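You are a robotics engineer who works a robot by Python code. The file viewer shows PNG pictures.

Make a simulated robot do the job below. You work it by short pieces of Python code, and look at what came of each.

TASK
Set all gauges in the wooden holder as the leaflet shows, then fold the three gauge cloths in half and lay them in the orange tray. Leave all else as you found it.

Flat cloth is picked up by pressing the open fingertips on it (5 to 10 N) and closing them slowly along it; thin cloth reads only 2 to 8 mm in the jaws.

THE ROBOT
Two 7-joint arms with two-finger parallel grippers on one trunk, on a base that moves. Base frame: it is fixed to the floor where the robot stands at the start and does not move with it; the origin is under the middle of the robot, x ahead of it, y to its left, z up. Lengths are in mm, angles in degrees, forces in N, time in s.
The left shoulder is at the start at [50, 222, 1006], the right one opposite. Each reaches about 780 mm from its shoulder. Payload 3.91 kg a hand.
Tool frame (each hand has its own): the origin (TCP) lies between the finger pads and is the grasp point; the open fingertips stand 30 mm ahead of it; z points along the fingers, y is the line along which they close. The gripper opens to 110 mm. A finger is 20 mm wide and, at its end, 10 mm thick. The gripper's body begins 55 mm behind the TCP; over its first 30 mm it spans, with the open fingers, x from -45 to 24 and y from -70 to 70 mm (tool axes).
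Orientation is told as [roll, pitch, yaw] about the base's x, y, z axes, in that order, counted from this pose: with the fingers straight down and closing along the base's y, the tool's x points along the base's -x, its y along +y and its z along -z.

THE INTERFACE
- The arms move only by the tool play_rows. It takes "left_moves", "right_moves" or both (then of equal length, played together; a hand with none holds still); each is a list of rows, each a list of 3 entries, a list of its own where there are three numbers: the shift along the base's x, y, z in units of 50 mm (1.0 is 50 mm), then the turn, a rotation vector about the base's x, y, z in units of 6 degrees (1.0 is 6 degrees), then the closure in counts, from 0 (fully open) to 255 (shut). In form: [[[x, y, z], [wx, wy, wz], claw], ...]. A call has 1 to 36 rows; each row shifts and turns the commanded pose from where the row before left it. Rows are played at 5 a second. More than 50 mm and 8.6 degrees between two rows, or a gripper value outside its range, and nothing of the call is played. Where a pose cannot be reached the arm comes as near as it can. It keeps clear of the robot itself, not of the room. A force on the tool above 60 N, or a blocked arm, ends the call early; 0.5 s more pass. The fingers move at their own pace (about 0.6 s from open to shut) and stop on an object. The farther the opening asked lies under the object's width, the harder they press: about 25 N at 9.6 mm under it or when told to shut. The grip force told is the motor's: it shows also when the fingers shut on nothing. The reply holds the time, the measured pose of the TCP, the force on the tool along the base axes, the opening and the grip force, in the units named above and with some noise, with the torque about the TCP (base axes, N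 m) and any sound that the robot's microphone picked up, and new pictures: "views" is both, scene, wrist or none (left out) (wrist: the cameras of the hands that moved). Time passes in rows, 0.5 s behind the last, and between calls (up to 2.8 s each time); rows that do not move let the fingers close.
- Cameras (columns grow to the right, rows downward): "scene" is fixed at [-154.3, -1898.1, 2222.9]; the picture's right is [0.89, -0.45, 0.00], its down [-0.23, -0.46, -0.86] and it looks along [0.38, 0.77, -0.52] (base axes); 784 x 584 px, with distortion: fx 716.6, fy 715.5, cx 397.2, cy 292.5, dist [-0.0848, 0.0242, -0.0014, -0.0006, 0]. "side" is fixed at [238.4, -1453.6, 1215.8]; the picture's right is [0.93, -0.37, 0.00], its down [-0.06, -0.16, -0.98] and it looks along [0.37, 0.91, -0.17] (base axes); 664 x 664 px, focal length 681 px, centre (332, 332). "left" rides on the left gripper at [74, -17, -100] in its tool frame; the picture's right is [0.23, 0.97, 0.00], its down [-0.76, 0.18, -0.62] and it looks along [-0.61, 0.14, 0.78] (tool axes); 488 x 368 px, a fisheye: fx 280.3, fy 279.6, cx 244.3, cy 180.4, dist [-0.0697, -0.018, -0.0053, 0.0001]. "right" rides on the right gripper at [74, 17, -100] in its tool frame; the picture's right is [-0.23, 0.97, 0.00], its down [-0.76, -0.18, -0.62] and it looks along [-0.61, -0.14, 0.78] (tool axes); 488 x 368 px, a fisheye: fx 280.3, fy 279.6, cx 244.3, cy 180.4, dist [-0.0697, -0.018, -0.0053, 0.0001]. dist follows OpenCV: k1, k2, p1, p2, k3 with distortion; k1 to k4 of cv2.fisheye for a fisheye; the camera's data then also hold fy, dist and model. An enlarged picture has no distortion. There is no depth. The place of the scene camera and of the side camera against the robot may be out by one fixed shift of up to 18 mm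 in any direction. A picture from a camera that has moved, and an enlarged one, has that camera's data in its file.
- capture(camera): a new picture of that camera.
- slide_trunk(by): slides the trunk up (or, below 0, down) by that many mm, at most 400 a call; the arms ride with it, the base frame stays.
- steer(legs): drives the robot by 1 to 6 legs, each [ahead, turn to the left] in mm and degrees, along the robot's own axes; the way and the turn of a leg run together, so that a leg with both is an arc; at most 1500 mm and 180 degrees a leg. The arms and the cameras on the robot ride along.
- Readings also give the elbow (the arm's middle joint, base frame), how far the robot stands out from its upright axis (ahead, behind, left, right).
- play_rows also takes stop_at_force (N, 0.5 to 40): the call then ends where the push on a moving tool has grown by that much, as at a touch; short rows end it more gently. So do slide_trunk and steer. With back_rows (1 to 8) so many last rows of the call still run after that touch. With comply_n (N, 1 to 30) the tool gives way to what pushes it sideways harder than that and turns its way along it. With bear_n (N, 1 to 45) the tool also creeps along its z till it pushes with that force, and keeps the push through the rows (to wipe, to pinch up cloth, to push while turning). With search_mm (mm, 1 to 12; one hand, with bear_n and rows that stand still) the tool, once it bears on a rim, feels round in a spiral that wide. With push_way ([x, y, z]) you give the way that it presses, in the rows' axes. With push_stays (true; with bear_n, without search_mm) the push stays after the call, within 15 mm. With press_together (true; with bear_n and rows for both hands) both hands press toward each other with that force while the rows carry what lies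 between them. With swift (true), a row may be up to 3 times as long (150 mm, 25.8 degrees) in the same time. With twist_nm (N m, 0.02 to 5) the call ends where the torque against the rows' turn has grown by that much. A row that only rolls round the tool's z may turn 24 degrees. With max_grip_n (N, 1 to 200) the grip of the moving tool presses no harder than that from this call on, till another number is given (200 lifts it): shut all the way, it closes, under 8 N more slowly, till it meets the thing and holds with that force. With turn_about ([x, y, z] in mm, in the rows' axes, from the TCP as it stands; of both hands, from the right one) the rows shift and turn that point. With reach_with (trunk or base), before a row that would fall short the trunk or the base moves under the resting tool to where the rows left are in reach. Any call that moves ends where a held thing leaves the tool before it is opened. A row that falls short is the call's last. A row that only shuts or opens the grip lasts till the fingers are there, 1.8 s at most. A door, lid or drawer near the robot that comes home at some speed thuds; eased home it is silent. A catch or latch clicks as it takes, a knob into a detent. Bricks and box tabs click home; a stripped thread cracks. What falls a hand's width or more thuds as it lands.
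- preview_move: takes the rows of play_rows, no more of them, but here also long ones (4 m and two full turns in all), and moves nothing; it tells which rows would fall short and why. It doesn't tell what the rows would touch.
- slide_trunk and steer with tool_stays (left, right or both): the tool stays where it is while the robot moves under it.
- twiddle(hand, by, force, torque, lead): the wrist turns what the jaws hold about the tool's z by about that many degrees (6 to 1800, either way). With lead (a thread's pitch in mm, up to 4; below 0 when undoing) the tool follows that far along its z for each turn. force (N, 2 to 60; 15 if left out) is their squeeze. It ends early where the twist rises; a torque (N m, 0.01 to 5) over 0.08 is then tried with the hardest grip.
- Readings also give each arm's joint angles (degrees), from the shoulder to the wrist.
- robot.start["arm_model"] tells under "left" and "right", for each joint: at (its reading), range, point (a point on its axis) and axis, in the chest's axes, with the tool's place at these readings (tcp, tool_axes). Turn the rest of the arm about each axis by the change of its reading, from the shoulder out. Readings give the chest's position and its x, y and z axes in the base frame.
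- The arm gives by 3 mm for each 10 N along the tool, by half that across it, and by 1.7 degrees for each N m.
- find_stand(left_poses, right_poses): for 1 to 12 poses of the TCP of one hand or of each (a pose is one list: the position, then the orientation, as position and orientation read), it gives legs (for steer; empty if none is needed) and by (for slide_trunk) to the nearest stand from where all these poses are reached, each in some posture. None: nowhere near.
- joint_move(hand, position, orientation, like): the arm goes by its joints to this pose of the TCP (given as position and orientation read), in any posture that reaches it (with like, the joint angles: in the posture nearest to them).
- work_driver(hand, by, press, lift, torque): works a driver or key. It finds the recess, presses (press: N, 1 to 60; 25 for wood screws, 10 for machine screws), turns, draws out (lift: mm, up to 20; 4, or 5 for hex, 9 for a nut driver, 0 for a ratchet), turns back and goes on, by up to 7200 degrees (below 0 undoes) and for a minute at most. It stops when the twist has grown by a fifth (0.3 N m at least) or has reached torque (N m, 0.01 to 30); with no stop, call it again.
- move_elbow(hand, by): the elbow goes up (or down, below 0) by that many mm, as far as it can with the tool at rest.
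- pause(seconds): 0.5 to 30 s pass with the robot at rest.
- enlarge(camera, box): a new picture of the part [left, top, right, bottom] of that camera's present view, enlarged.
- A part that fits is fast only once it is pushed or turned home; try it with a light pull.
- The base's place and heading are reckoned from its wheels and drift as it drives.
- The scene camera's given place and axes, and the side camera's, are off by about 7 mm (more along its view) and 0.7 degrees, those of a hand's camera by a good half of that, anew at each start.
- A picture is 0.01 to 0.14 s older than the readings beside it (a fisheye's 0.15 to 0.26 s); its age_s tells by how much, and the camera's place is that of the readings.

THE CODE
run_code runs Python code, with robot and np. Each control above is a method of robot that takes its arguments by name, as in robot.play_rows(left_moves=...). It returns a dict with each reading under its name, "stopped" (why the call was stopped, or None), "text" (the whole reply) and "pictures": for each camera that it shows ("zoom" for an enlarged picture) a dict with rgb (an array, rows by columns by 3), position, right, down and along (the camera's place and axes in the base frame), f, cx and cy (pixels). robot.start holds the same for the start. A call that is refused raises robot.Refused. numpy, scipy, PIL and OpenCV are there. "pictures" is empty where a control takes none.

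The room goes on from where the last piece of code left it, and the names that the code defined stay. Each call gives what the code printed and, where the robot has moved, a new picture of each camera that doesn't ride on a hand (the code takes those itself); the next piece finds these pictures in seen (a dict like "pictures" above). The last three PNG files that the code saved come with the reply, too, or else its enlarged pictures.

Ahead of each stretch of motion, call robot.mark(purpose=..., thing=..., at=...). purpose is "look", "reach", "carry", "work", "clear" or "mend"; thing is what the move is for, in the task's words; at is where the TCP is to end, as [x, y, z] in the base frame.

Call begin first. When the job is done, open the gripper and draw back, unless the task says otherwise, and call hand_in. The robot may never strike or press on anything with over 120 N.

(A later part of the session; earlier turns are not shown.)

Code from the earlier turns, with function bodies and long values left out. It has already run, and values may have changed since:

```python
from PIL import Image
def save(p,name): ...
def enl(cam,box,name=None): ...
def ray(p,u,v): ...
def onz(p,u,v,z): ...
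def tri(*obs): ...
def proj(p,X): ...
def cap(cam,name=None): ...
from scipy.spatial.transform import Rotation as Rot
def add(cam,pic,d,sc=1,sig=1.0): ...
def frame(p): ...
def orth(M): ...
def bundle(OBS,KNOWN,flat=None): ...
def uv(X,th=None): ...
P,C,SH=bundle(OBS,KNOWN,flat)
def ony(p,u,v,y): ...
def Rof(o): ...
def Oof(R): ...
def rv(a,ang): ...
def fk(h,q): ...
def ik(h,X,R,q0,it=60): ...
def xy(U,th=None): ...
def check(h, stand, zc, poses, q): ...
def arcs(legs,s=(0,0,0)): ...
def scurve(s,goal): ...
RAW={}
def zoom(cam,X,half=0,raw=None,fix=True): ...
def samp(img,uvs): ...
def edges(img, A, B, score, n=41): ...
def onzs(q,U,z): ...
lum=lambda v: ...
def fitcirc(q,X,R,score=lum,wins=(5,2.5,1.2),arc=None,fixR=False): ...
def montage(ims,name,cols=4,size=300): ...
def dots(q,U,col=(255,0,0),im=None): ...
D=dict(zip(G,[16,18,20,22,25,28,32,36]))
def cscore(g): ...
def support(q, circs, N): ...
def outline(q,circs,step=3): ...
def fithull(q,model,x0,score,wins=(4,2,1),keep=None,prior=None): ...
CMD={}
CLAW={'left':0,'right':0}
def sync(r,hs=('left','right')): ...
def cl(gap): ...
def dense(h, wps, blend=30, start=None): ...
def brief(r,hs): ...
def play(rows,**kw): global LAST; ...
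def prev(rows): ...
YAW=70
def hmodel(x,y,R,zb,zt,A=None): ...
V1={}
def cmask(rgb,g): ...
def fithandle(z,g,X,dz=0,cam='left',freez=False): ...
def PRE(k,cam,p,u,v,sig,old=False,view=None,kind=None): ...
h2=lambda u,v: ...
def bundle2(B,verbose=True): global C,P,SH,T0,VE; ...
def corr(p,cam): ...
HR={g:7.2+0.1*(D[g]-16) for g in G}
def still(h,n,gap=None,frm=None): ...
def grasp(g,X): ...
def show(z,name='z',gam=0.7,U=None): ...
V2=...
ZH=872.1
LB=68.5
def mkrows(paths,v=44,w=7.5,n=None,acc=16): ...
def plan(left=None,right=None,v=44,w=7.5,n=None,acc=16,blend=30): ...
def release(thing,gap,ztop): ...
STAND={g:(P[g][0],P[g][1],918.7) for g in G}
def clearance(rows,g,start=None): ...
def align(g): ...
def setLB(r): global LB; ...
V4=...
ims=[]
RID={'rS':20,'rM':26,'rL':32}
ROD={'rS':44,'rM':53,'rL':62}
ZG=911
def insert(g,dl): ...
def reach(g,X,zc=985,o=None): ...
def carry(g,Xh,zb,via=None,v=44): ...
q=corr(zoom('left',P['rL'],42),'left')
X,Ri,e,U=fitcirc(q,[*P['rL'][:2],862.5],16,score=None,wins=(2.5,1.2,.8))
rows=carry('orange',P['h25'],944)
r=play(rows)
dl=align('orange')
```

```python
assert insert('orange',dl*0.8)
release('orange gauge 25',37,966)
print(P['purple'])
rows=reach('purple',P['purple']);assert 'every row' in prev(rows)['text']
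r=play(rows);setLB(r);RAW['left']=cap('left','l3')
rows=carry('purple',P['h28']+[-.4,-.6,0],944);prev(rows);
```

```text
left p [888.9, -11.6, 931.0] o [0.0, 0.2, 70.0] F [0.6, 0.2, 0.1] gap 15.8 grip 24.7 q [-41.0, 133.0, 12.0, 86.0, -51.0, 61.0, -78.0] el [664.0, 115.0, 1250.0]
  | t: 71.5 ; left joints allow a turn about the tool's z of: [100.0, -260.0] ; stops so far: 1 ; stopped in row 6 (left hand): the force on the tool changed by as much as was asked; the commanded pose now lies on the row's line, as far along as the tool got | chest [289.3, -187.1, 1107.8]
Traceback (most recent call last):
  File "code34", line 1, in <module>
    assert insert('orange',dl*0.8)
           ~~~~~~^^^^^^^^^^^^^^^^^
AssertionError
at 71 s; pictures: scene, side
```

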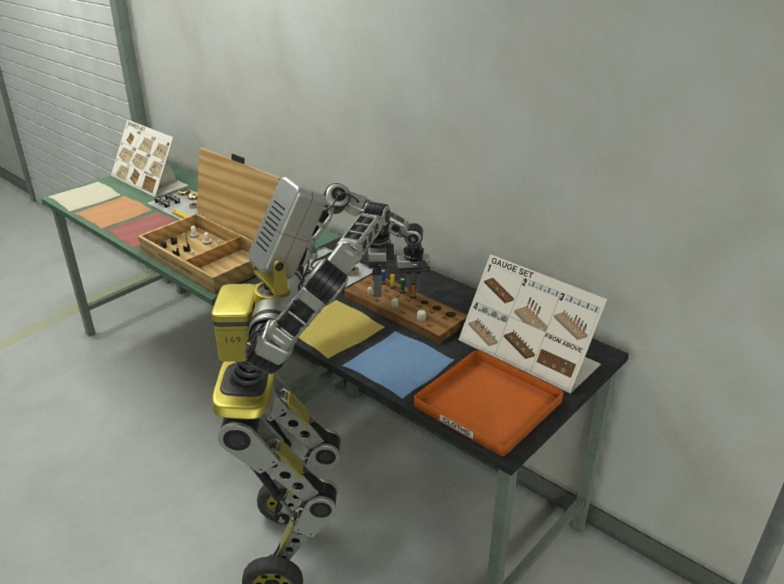

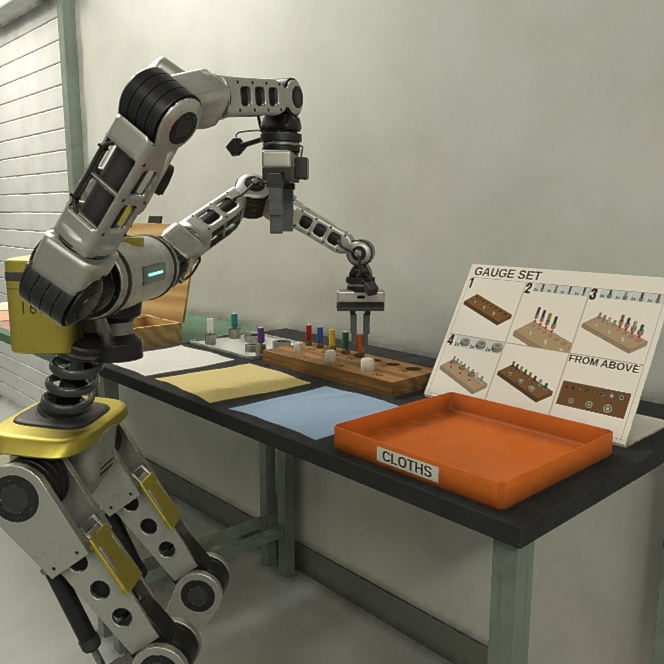

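```python
RAW['left']=cap('left','l3');RAW['side']=cap('side')
z=zoom('left',P['h25']+[0,0,15],35);show(z,'z');q=corr(z,'left')
zs=zoom('side',P['h25']+[0,0,30],30);show(zs,'s')
```

```text
at 71 s; pictures: l3.png, z.png, s.png
```

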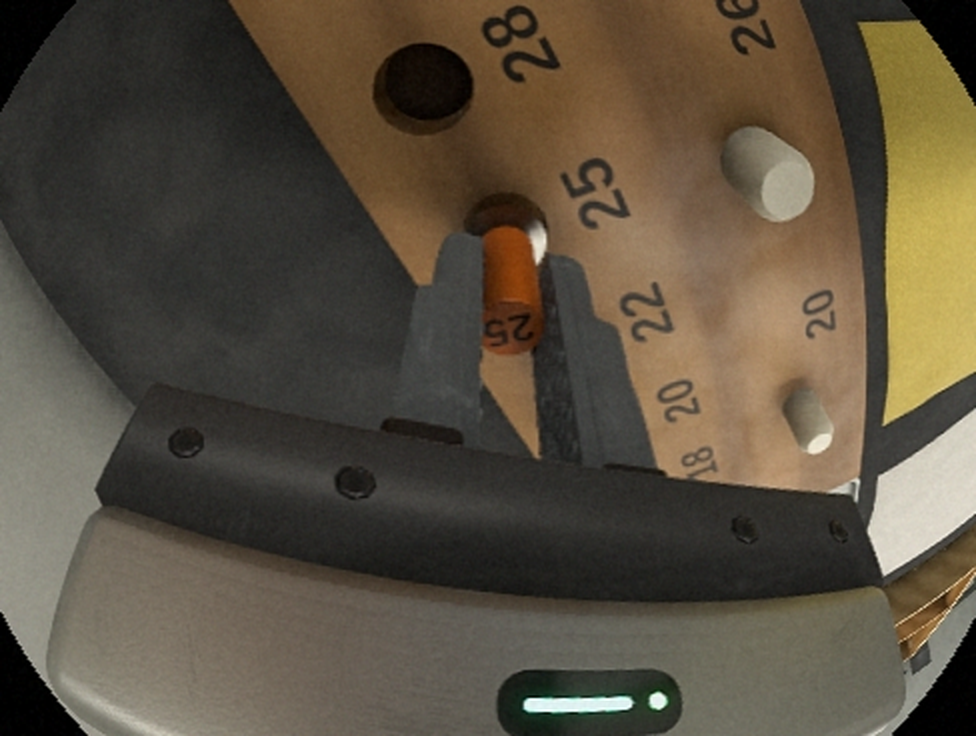

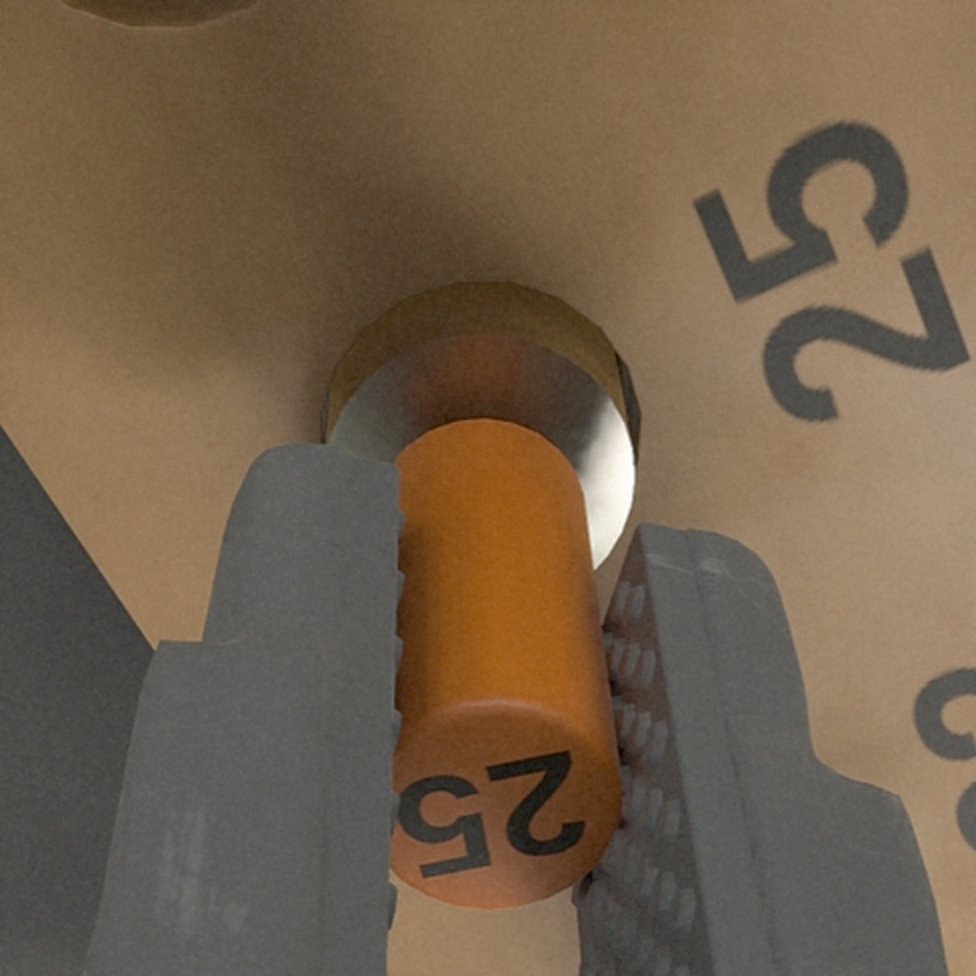

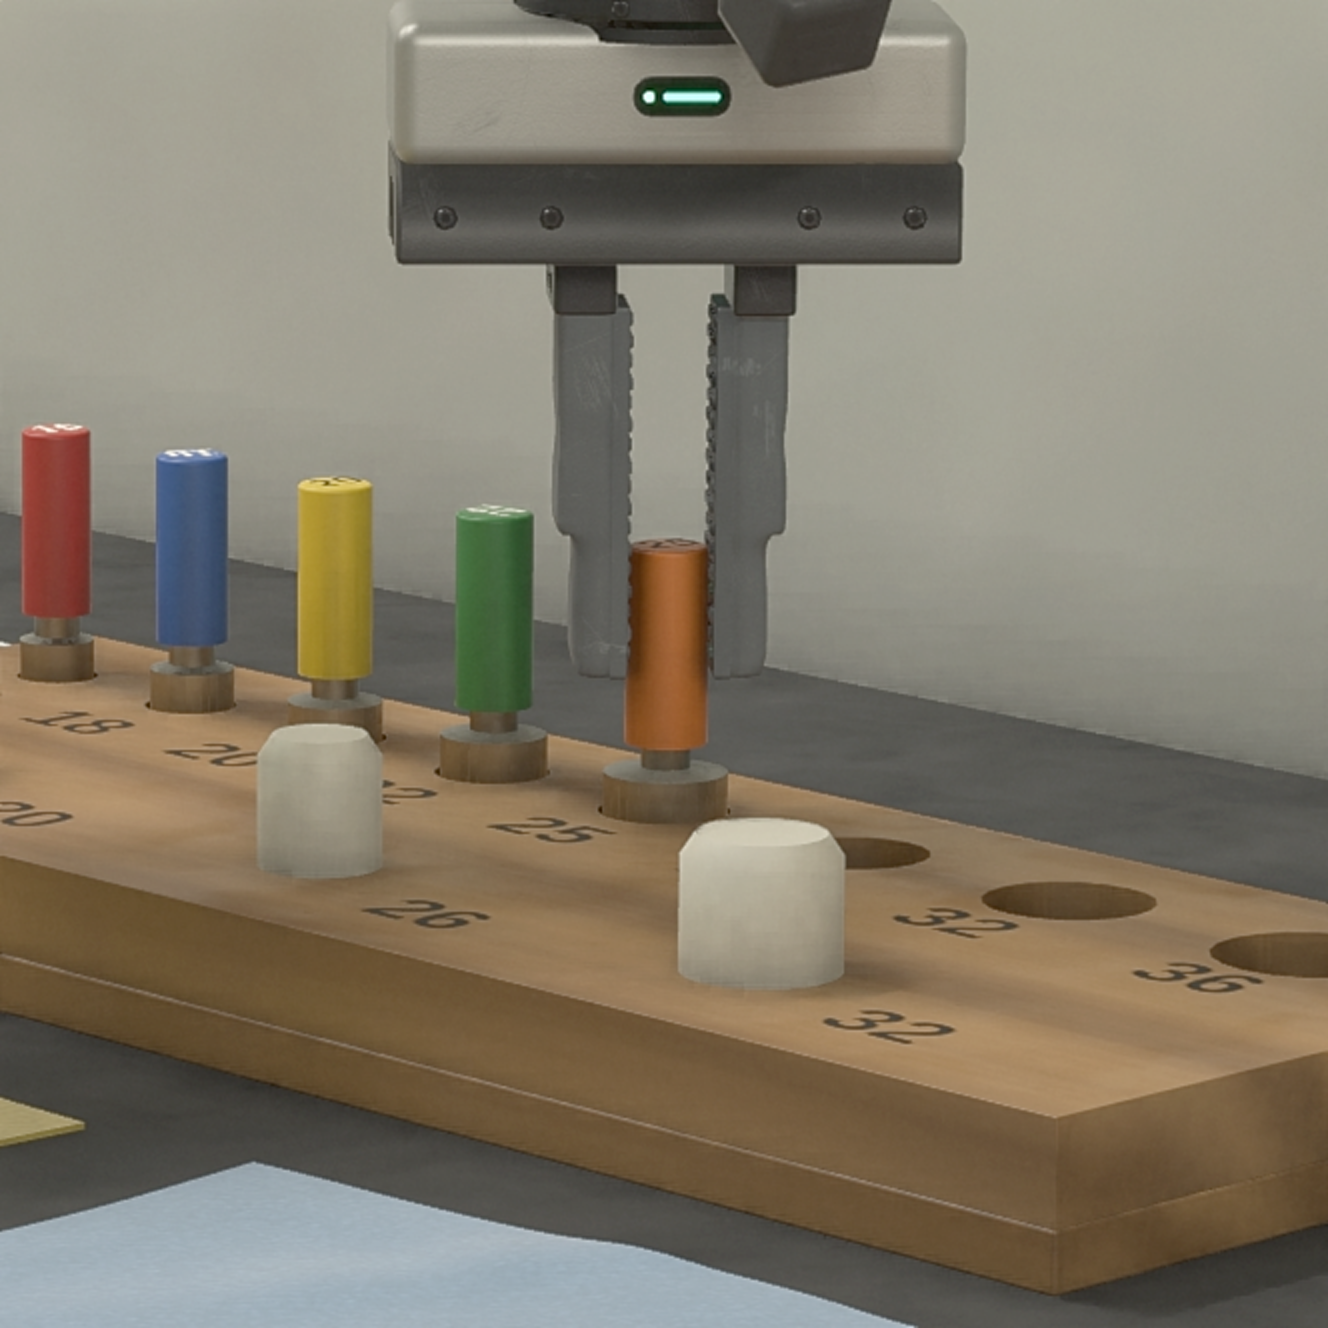

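```python
STAND['orange']=(P['h25'][0],P['h25'][1],926.3)
PEGOBS={'p26':[zoom('left',P['p26']-[0,0,10],28)]}
release('orange gauge 25',37,966)
print(P['purple'])
rows=reach('purple',P['purple']);assert 'every row' in prev(rows)['text']
r=play(rows);setLB(r);RAW['left']=cap('left','l3')
rows=carry('purple',P['h28']+[-.4,-.6,0],944);prev(rows);
```

```text
left p [888.9, -11.1, 966.1] o [0.0, 0.2, 70.0] F [0.2, 0.1, -1.5] gap 36.7 grip 0.0 q [-37.0, 133.0, 13.0, 85.0, -50.0, 66.0, -78.0] el [654.0, 119.0, 1262.0]
  | t: 73.1 ; left joints allow a turn about the tool's z of: [100.0, -260.0] ; stops so far: 1 | chest [289.3, -187.1, 1107.8]
[708.38 214.49 918.56]
18 rows: every row is in reach
left p [708.1, 214.6, 910.5] o [-0.2, -0.3, 70.0] F [0.9, -1.2, 0.0] gap 16.5 grip 23.4 q [31.0, 129.0, -66.0, 114.0, -66.0, 54.0, -99.0] el [469.0, 243.1, 1261.0]
  | t: 77.6 ; left joints allow a turn about the tool's z of: [80.0, -310.0] ; stops so far: 1 | chest [289.4, -187.1, 1107.6]
clearance {'blue': 35, 'yellow': 25, 'green': 19, 'orange': 16}
18 rows: every row is in reach
at 78 s; pictures: scene, side, l3.png
```

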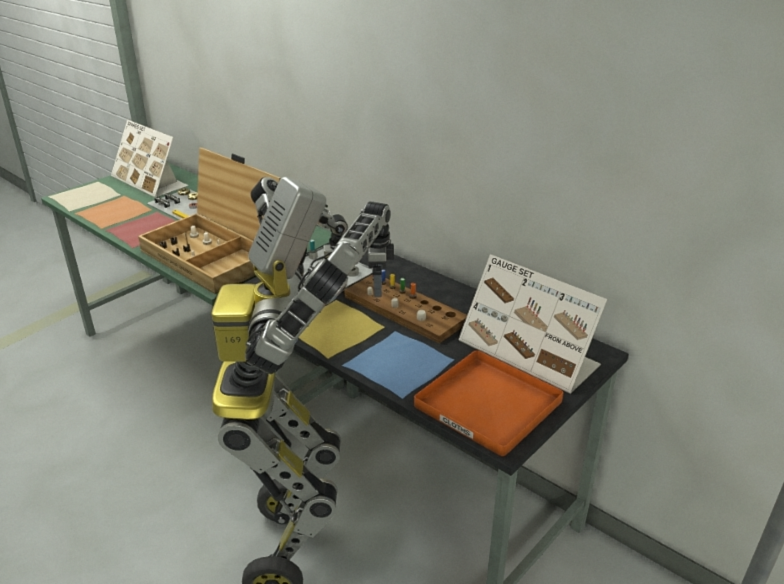

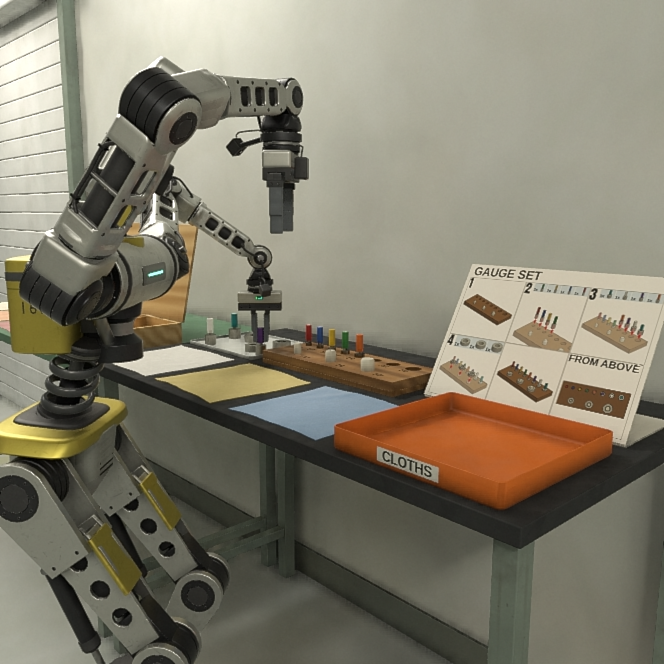

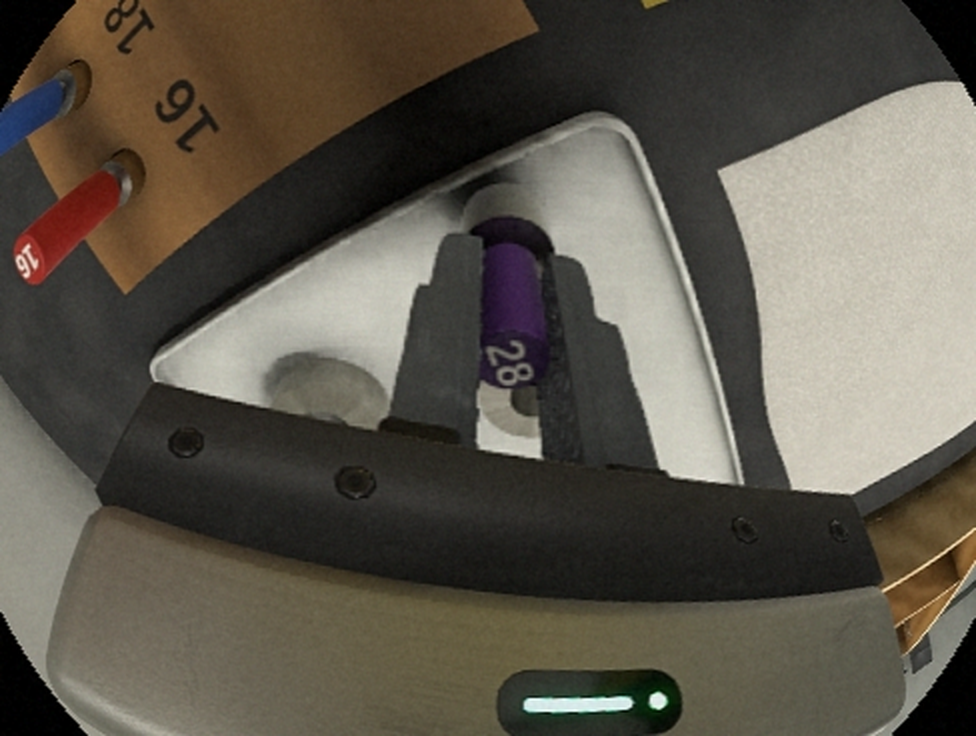

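```python
def lane(g,u=770,dv=25):
    U=uv(P['h%d'%D[g]]);return [xy([u,U[1]+dv,0])[:2]]
rows=carry('purple',P['h28']+[-.4,-.6,0],913,via=lane('purple'));assert 'every row' in prev(rows)['text']
r=play(rows);assert not r['stopped'];dl=align('purple')
```

```text
clearance {'orange': 27, 'p20': 15, 'p26': 15}
17 rows: every row is in reach
left p [907.4, -62.1, 948.4] o [-0.2, -0.2, 69.9] F [0.0, -0.3, -1.2] gap 16.5 grip 23.1 q [-48.0, 137.0, 24.0, 79.0, -52.0, 66.0, -73.0] el [681.0, 86.0, 1242.0]
  | t: 81.2 ; left joints allow a turn about the tool's z of: [100.0, -250.0] ; stops so far: 1 | chest [289.5, -187.0, 1107.6]
hole [907.65 -61.7  872.1 ] [907.9  -60.88 872.18] 0.05 plug [907.6  -62.05 884.1 ] [907.69 -61.97 884.1 ] 0.02 shift [0.05 0.34] tool xy [-0.34  0.07]
at 81 s; pictures: scene, side, m.png
```

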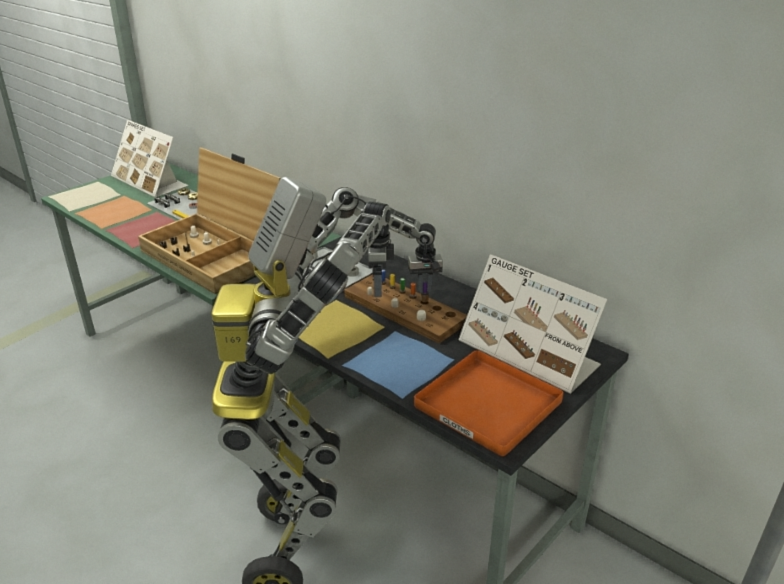

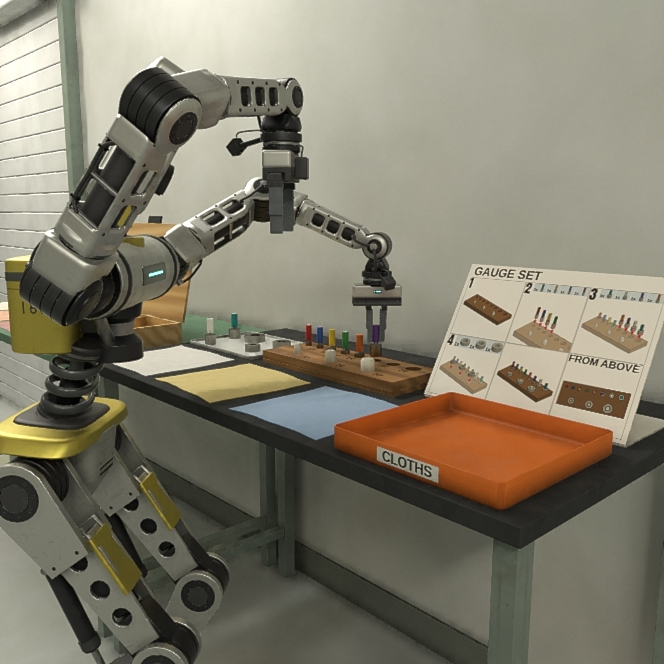

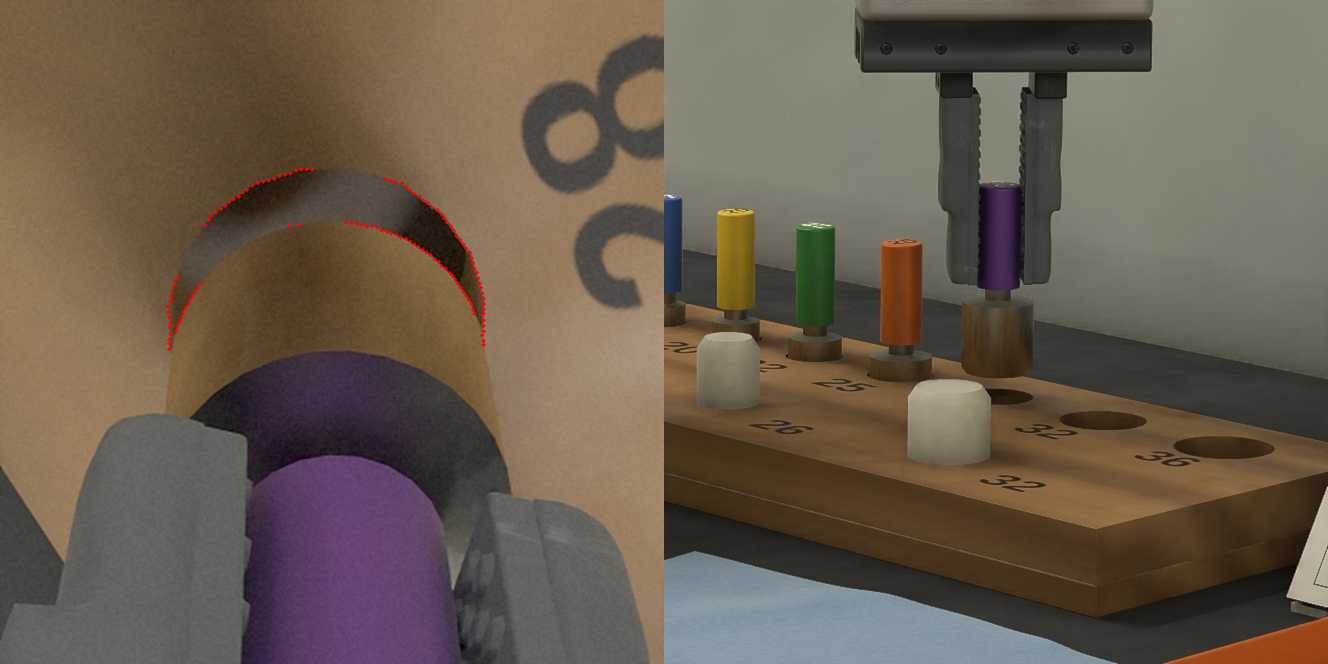

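```python
assert insert('purple',dl*0.8)
release('purple gauge 28',37,966)
rows=reach('white',P['white']);assert 'every row' in prev(rows)['text']
r=play(rows);setLB(r);RAW['left']=cap('left','l3')
rows=carry('white',P['h32']+[-.3,-.6,0],913,via=lane('white'));prev(rows);
```

```text
left p [907.5, -61.5, 918.6] o [-0.2, -0.2, 69.9] F [-0.1, 1.1, -0.2] gap 16.5 grip 23.2 q [-52.0, 137.0, 24.0, 79.0, -52.0, 62.0, -73.0] el [689.0, 82.0, 1231.0]
  | t: 83.5 ; left joints allow a turn about the tool's z of: [100.0, -250.0] ; stops so far: 1 ; stopped in row 7 (left hand): the force on the tool changed by as much as was asked; the commanded pose now lies on the row's line, as far along as the tool got | chest [289.4, -187.1, 1107.5]
left p [906.9, -61.3, 966.0] o [-0.2, -0.2, 69.9] F [0.9, 0.8, -0.5] gap 36.5 grip 0.1 q [-46.0, 137.0, 24.0, 79.0, -51.0, 68.0, -74.0] el [677.0, 87.0, 1249.0]
  | t: 85.1 ; left joints allow a turn about the tool's z of: [100.0, -250.0] ; stops so far: 1 | chest [289.3, -187.1, 1107.6]
24 rows: every row is in reach
left p [616.0, 407.9, 910.4] o [0.1, 0.0, 70.2] F [1.0, 1.0, -0.3] gap 17.3 grip 24.8 q [56.0, 134.0, -94.0, 86.0, -62.0, 65.0, -139.0] el [393.0, 265.0, 1215.0]
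  | t: 90.6 ; left joints allow a turn about the tool's z of: [30.0, -360.0] ; stops so far: 1 | chest [289.4, -187.1, 1107.9]
clearance {'purple': 27, 'p20': 15, 'p26': 15, 'p32': 20}
23 rows: every row is in reach
at 91 s; pictures: scene, side, l3.png
```

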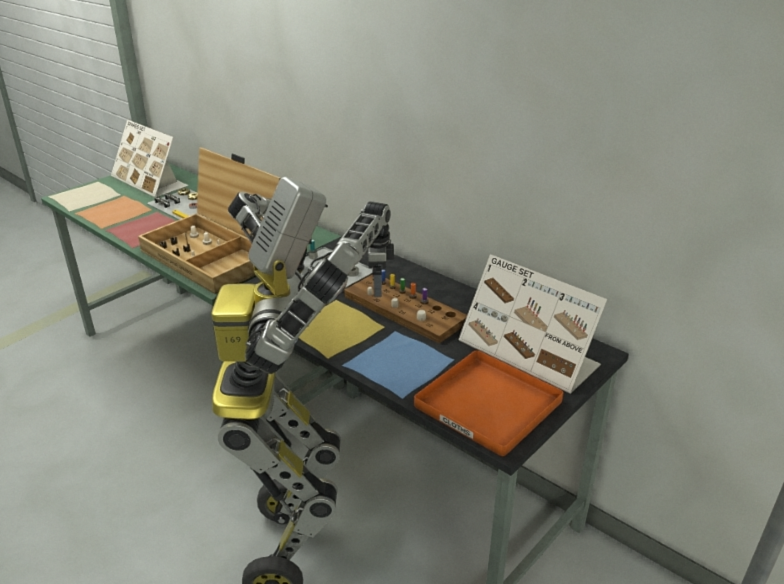

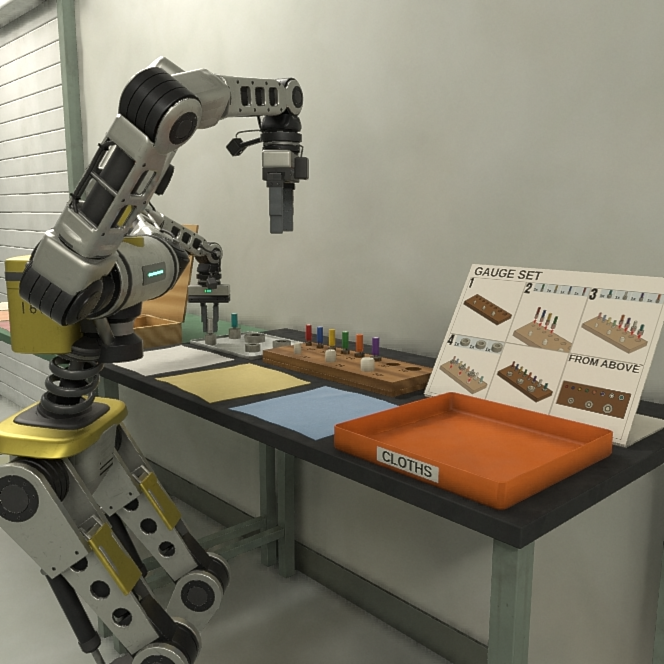

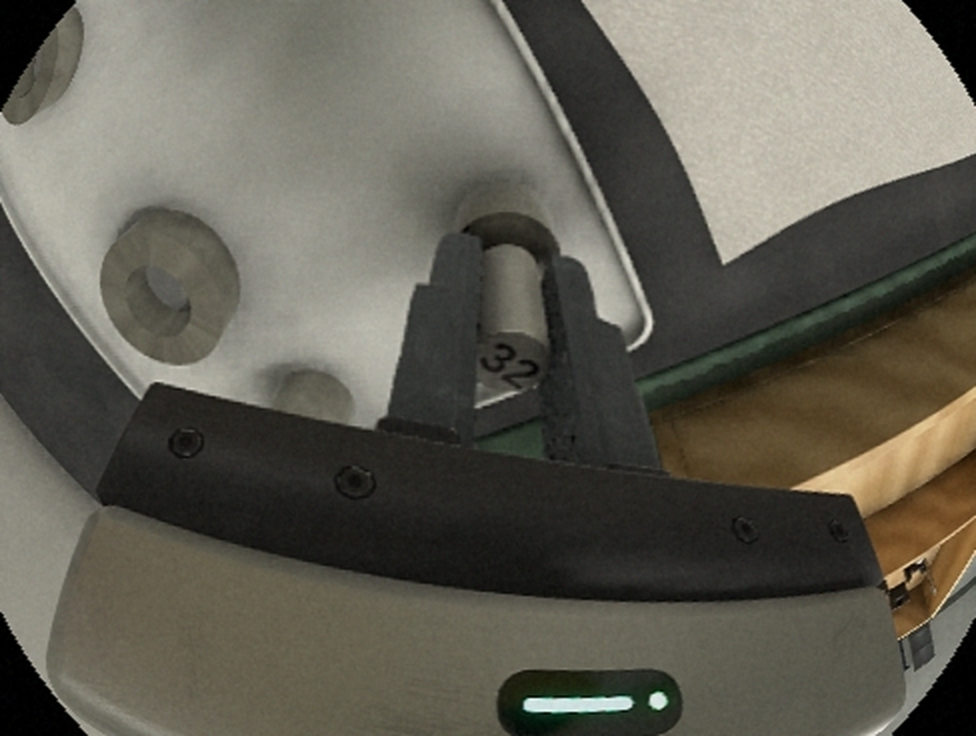

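```python
r=play(rows);assert not r['stopped'];dl=align('white')
Image.fromarray(RAW['left']['rgb']).resize((976,736),Image.LANCZOS).save('l3.png')
a,b=corr(robot.start['pictures']['scene'],'scene'),corr(robot.start['pictures']['side'],'side')
for k,p1,p2 in [('leafTL',(489,254),(471,264)),('leafBL',(458,340),(424,394))]:
    X,e=tri((a,*p1),(b,*p2)); print(k,uv(X),e)
print(uv(P['h36']))
```

```text
left p [927.2, -113.9, 947.9] o [0.1, 0.1, 70.1] F [0.1, 1.1, -2.0] gap 17.3 grip 25.2 q [-58.0, 143.0, 33.0, 69.0, -51.0, 70.0, -72.0] el [702.0, 44.0, 1224.0]
  | t: 95.4 ; left joints allow a turn about the tool's z of: [100.0, -240.0] ; stops so far: 1 | chest [289.6, -187.1, 1106.9]
hole [ 927.76 -114.44  872.1 ] [ 928.01 -113.76  872.22] 0.06 plug [ 927.48 -113.4   883.7 ] [ 927.06 -113.97  883.7 ] 0.02 shift [ 0.28 -1.04] tool xy [ 0.88 -0.61]
leafTL [ 908.63 -580.38 1104.96] [0.1, 0.1]
leafBL [ 755.79 -585.19  845.28] [0.9, 0.9]
[ 827.81 -495.44  872.17]
at 95 s; pictures: scene, side, m.png, l3.png
```

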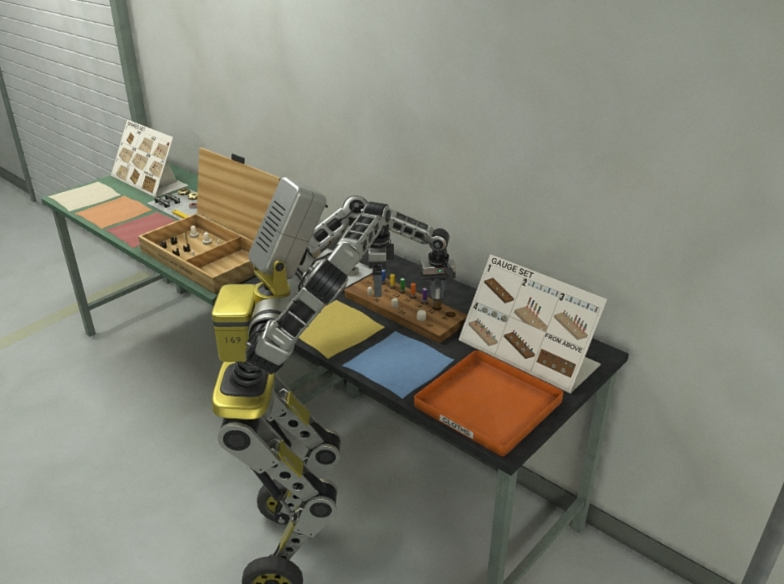

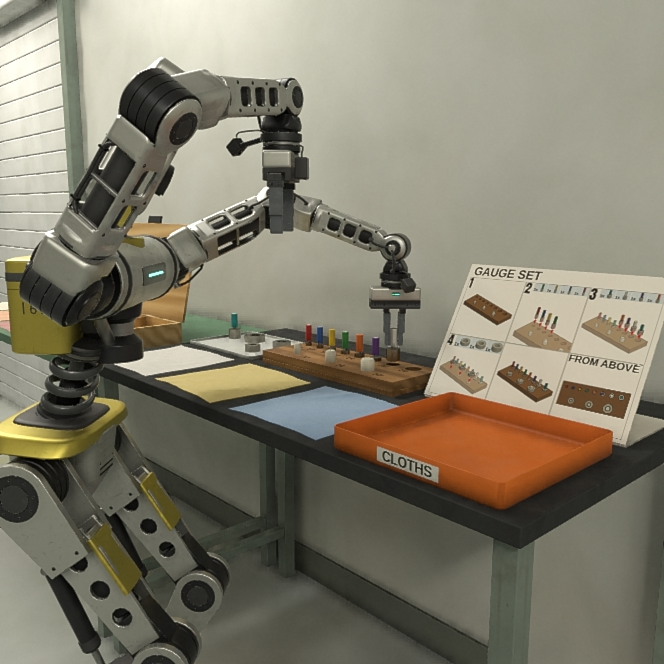

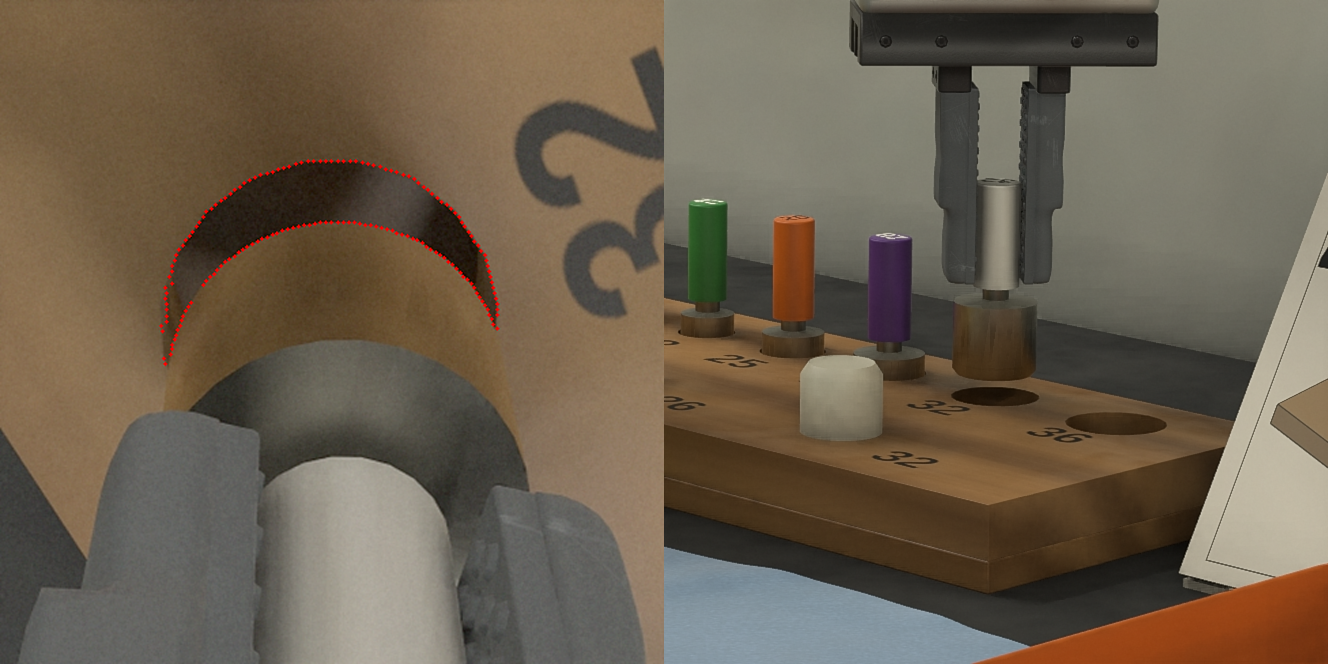

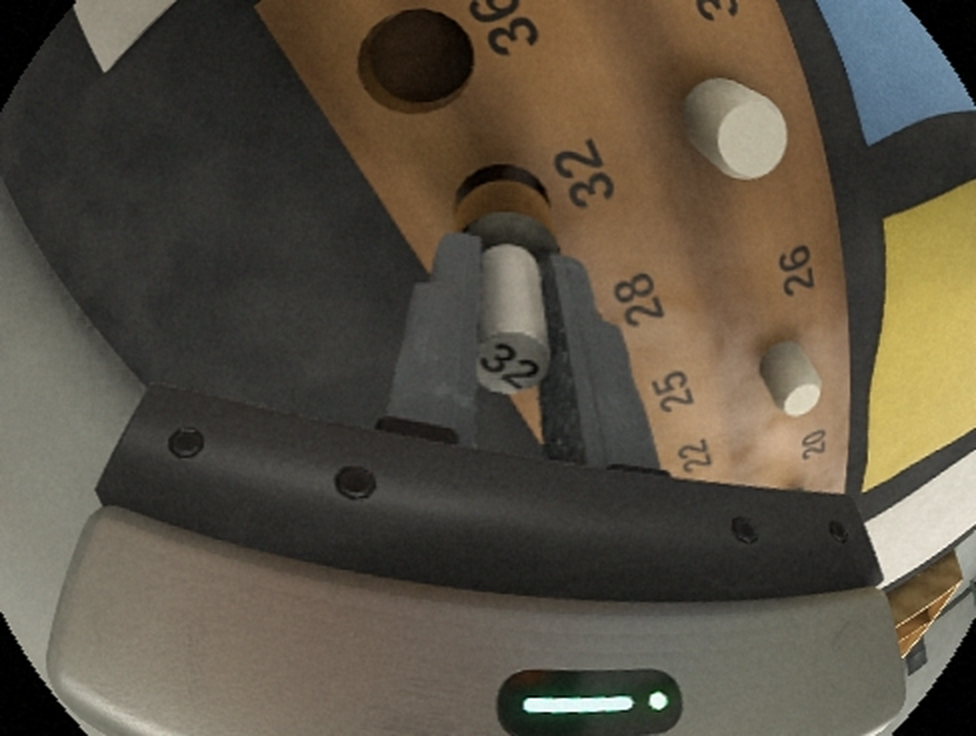

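```python
PEGOBS['p32']=[zoom('left',P['p32']-[0,0,10],30)];PEGOBS['p26'].append(zoom('left',P['p26']-[0,0,10],28))
q=corr(zoom('left',P['h36'],26),'left');X,Rr,e,U=fitcirc(q,P['h36'],18.7,score=None,wins=(2,1));print('h36',X,P['h36'],2*Rr);H36=X
ok=insert('white',dl*0.8);assert ok
release('white gauge 32',38,966)
T=P['teal'];Xh=P['h36'];vv=lane('teal')[0]
wp=[dict(p=[T[0],T[1],985],b=0),dict(p=[T[0],T[1],911],b=0),dict(p=[T[0],T[1],979],b=0),dict(p=[*vv,979],b=0),dict(p=[Xh[0],Xh[1],979],b=0),dict(p=[Xh[0],Xh[1],916],b=0)]
def longrows(h,wp):
    p,R=CMD[h];rows=[]
    for w in wp:
        R2=Rof(w['o']) if 'o' in w else R;p2=np.array(w['p'],float)
        rows.append([((p2-p)/50).tolist(),(np.degrees(Rot.from_matrix(R2@R.T).as_rotvec())/6).tolist(),float(CLAW[h])]);p,R=p2,R2
    return rows
rr=prev({'left':longrows('left',wp)});print([k for k in rr])
```

```text
h36 [ 949.3  -170.91  872.17] [ 949.57 -170.4   872.17] 37.229794855501254
left p [927.7, -115.0, 918.7] o [0.1, 0.1, 70.1] F [0.5, 0.5, 0.3] gap 17.3 grip 25.2 q [-61.0, 144.0, 33.0, 69.0, -51.0, 66.0, -71.0] el [708.0, 40.0, 1212.0]
  | t: 97.7 ; left joints allow a turn about the tool's z of: [100.0, -240.0] ; stops so far: 1 ; stopped in row 7 (left hand): the force on the tool changed by as much as was asked; the commanded pose now lies on the row's line, as far along as the tool got | chest [289.3, -187.1, 1106.9]
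left p [927.0, -115.5, 966.0] o [0.0, 0.0, 70.1] F [0.2, 0.7, 0.3] gap 38.2 grip 0.0 q [-56.0, 144.0, 33.0, 68.0, -50.0, 72.0, -72.0] el [698.0, 44.0, 1232.0]
  | t: 99.3 ; left joints allow a turn about the tool's z of: [100.0, -240.0] ; stops so far: 1 | chest [289.3, -187.2, 1106.9]
6 rows: every row is in reach
['stopped', 'text', 'every row is in reach', 'pictures']
at 99 s; pictures: scene, side, 195_zoom.png, 196_zoom.png, 197_zoom.png
```

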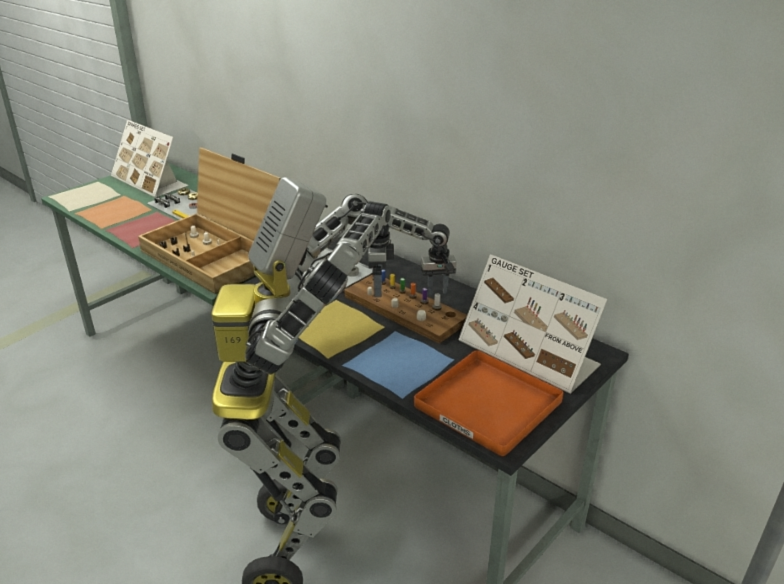

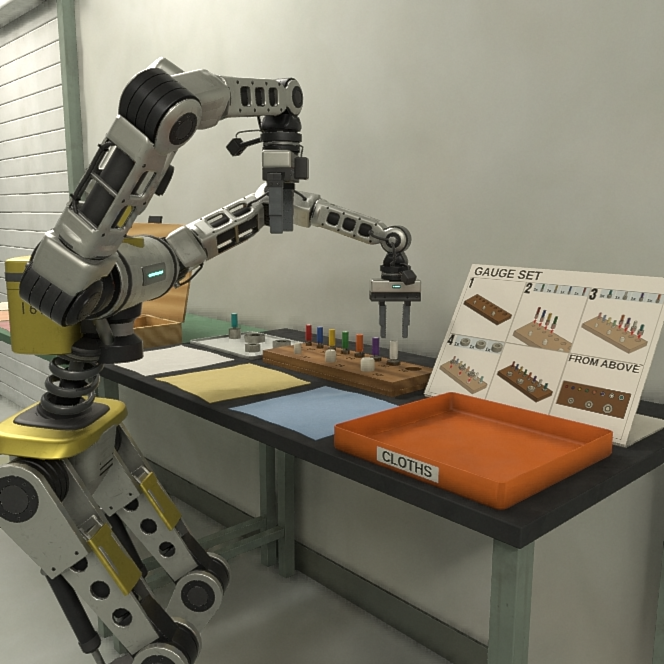

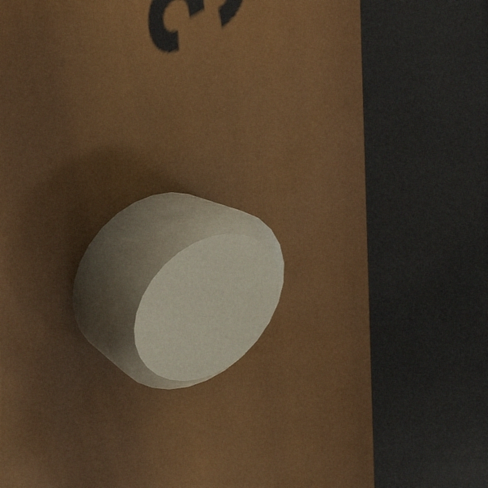

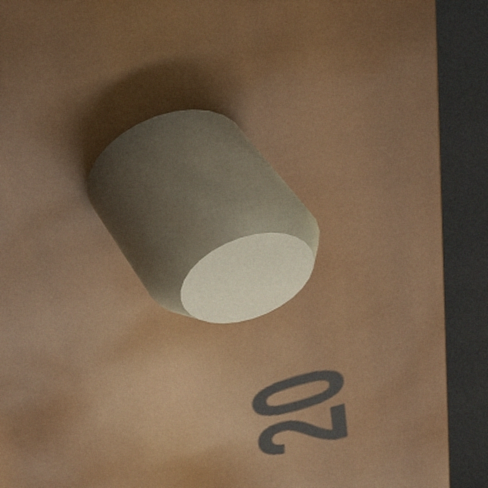

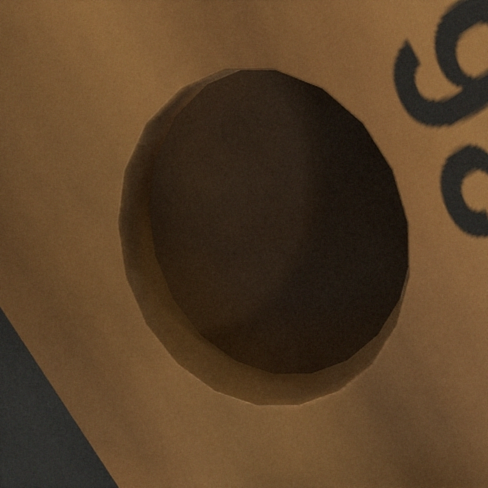

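```python
X,R,e,E,q=fithandle(V1['teal'],'teal',P['teal']);print(X,P['teal'])
rows=reach('teal',P['teal']);assert 'every row' in prev(rows)['text']
r=play(rows);setLB(r);RAW['left']=cap('left','l3')
rows=carry('teal',H36,913,via=lane('teal'));prev(rows);
def simik(h,rows,r):
    # my own model along the rows, to see how near the joint limits the end pose lies
    ch=np.array(r['chest position']);A=np.array(r['chest axes']);q=np.array(r[h+'_joint angles']);p,R=CMD[h]
    for a,b,c in rows[h]:
        p=p+np.array(a)*50;R=Rot.from_rotvec(np.radians(np.array(b)*6)).as_matrix()@R;q,e,el=ik(h,A@(p-ch),A@R,q)
    print(np.round(q),round(e,1),A.T@el+ch)
simik('left',rows,r)
```

```text
[703.54 479.55 898.7 ] [703.35 479.03 918.64]
26 rows: every row is in reach
left p [702.5, 479.1, 910.1] o [-0.1, 0.1, 69.9] F [-0.4, 0.7, 0.2] gap 17.9 grip 24.8 q [51.0, 109.0, -88.0, 43.0, -56.0, 76.0, -153.0] el [508.0, 274.0, 1157.0]
  | t: 105.5 ; left joints allow a turn about the tool's z of: [20.0, -340.0] ; stops so far: 1 | chest [289.4, -187.1, 1107.1]
clearance {'red': 3, 'blue': 7, 'yellow': 11, 'green': 15, 'orange': 19, 'purple': 23, 'white': 27, 'p20': 28, 'p26': 18, 'p32': 15}
Traceback (most recent call last):
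  File "code41", line 4, in <module>
    rows=carry('teal',H36,913,via=lane('teal'));prev(rows);
  File "code32", line 18, in carry
    rows=plan(left=w,v=v,acc=12);c=clearance(rows,g);assert c>10,c
                                                            ^^^^
AssertionError: 3.362819825147361
at 106 s; pictures: scene, side, l3.png
```

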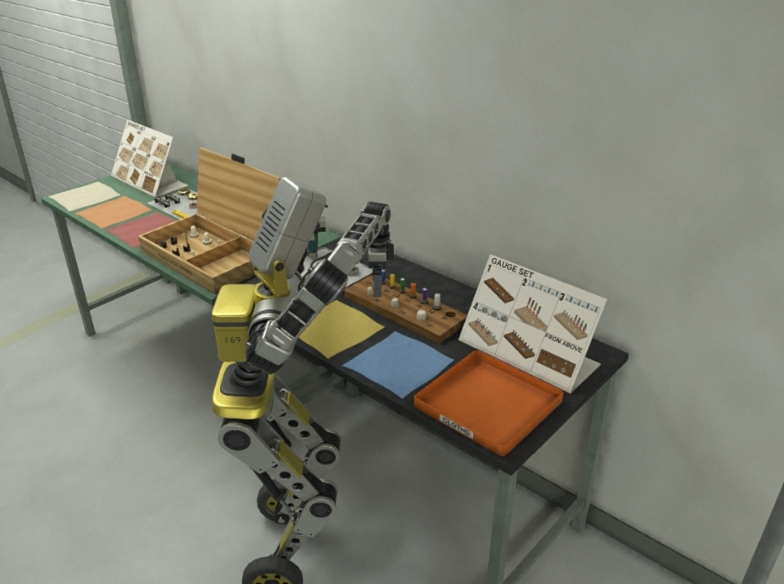

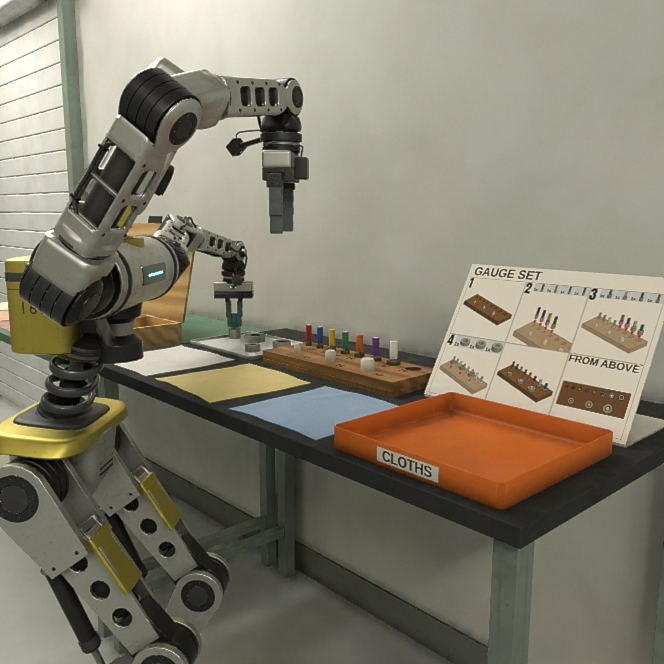

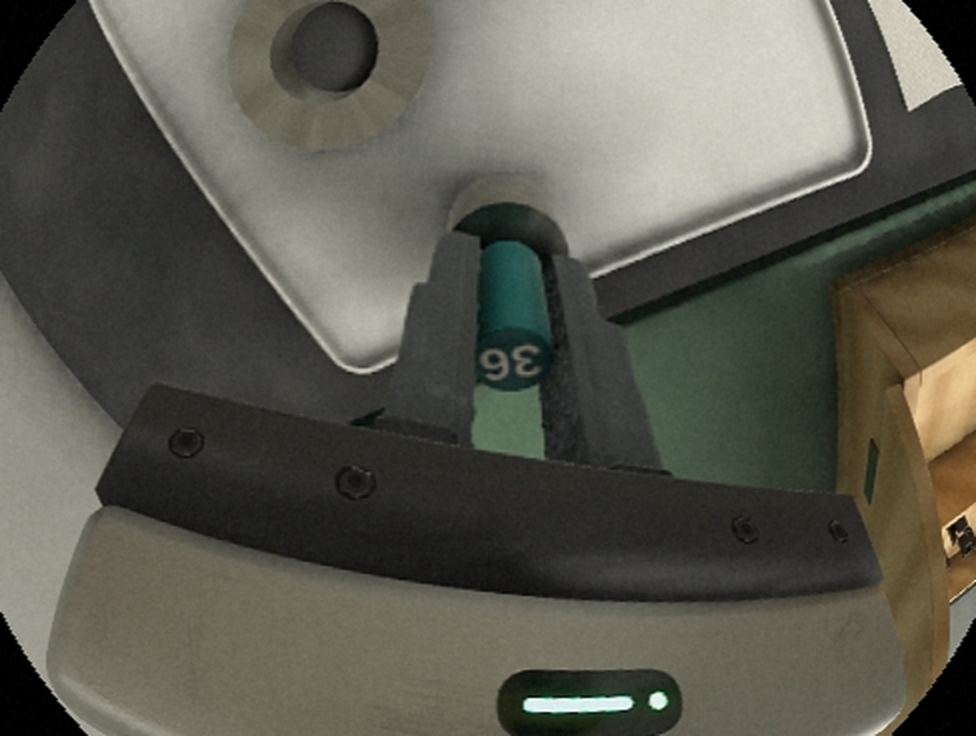

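```python
rows=carry('teal',H36,913,via=[xy([770,-90,0])[:2]]+lane('teal',dv=20));prev(rows)
def simik(h,rows,r):
    ch=np.array(r['chest position']);A=np.array(r['chest axes']);q=np.array(r[h+'_joint angles']);p,R=CMD[h]
    for a,b,c in rows[h]:
        p=p+np.array(a)*50;R=Rot.from_rotvec(np.radians(np.array(b)*6)).as_matrix()@R;q,e,el=ik(h,A@(p-ch),A@R,q)
    print(np.round(q),round(e,1),A.T@el+ch)
ch=np.array(r['chest position']);A=np.array(r['chest axes'])
for z in(979,948,918):
  for dz in(0,-40):
    q,e,el=ik('left',A@(np.array([H36[0],H36[1],z])-ch-[0,0,dz]),A@Rof([0,0,70]),[-58,143,33,69,-51,70,-72],200);print(z,dz,np.round(q),round(e,1))
r2={'left':rows['left']+[[[0,0,-.62],[0,0,0],255]]};prev(r2);
```

```text
clearance {'red': 31, 'blue': 32, 'yellow': 32, 'green': 32, 'orange': 31, 'purple': 31, 'white': 27, 'p20': 15, 'p26': 15, 'p32': 15}
26 rows: every row is in reach
979 0 [-66. 147.  52.  53. -59.  82. -70.] 25.8
979 -40 [-66. 147.  60.  49. -64.  90. -70.] 23.1
948 0 [-66. 147.  47.  54. -55.  77. -70.] 35.0
948 -40 [-66. 147.  54.  52. -60.  84. -70.] 24.3
918 0 [-66. 147.  42.  55. -52.  72. -71.] 49.0
918 -40 [-66. 147.  48.  54. -56.  79. -70.] 31.4
27 rows: every row is in reach
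at 106 s; pictures: scene, side
```

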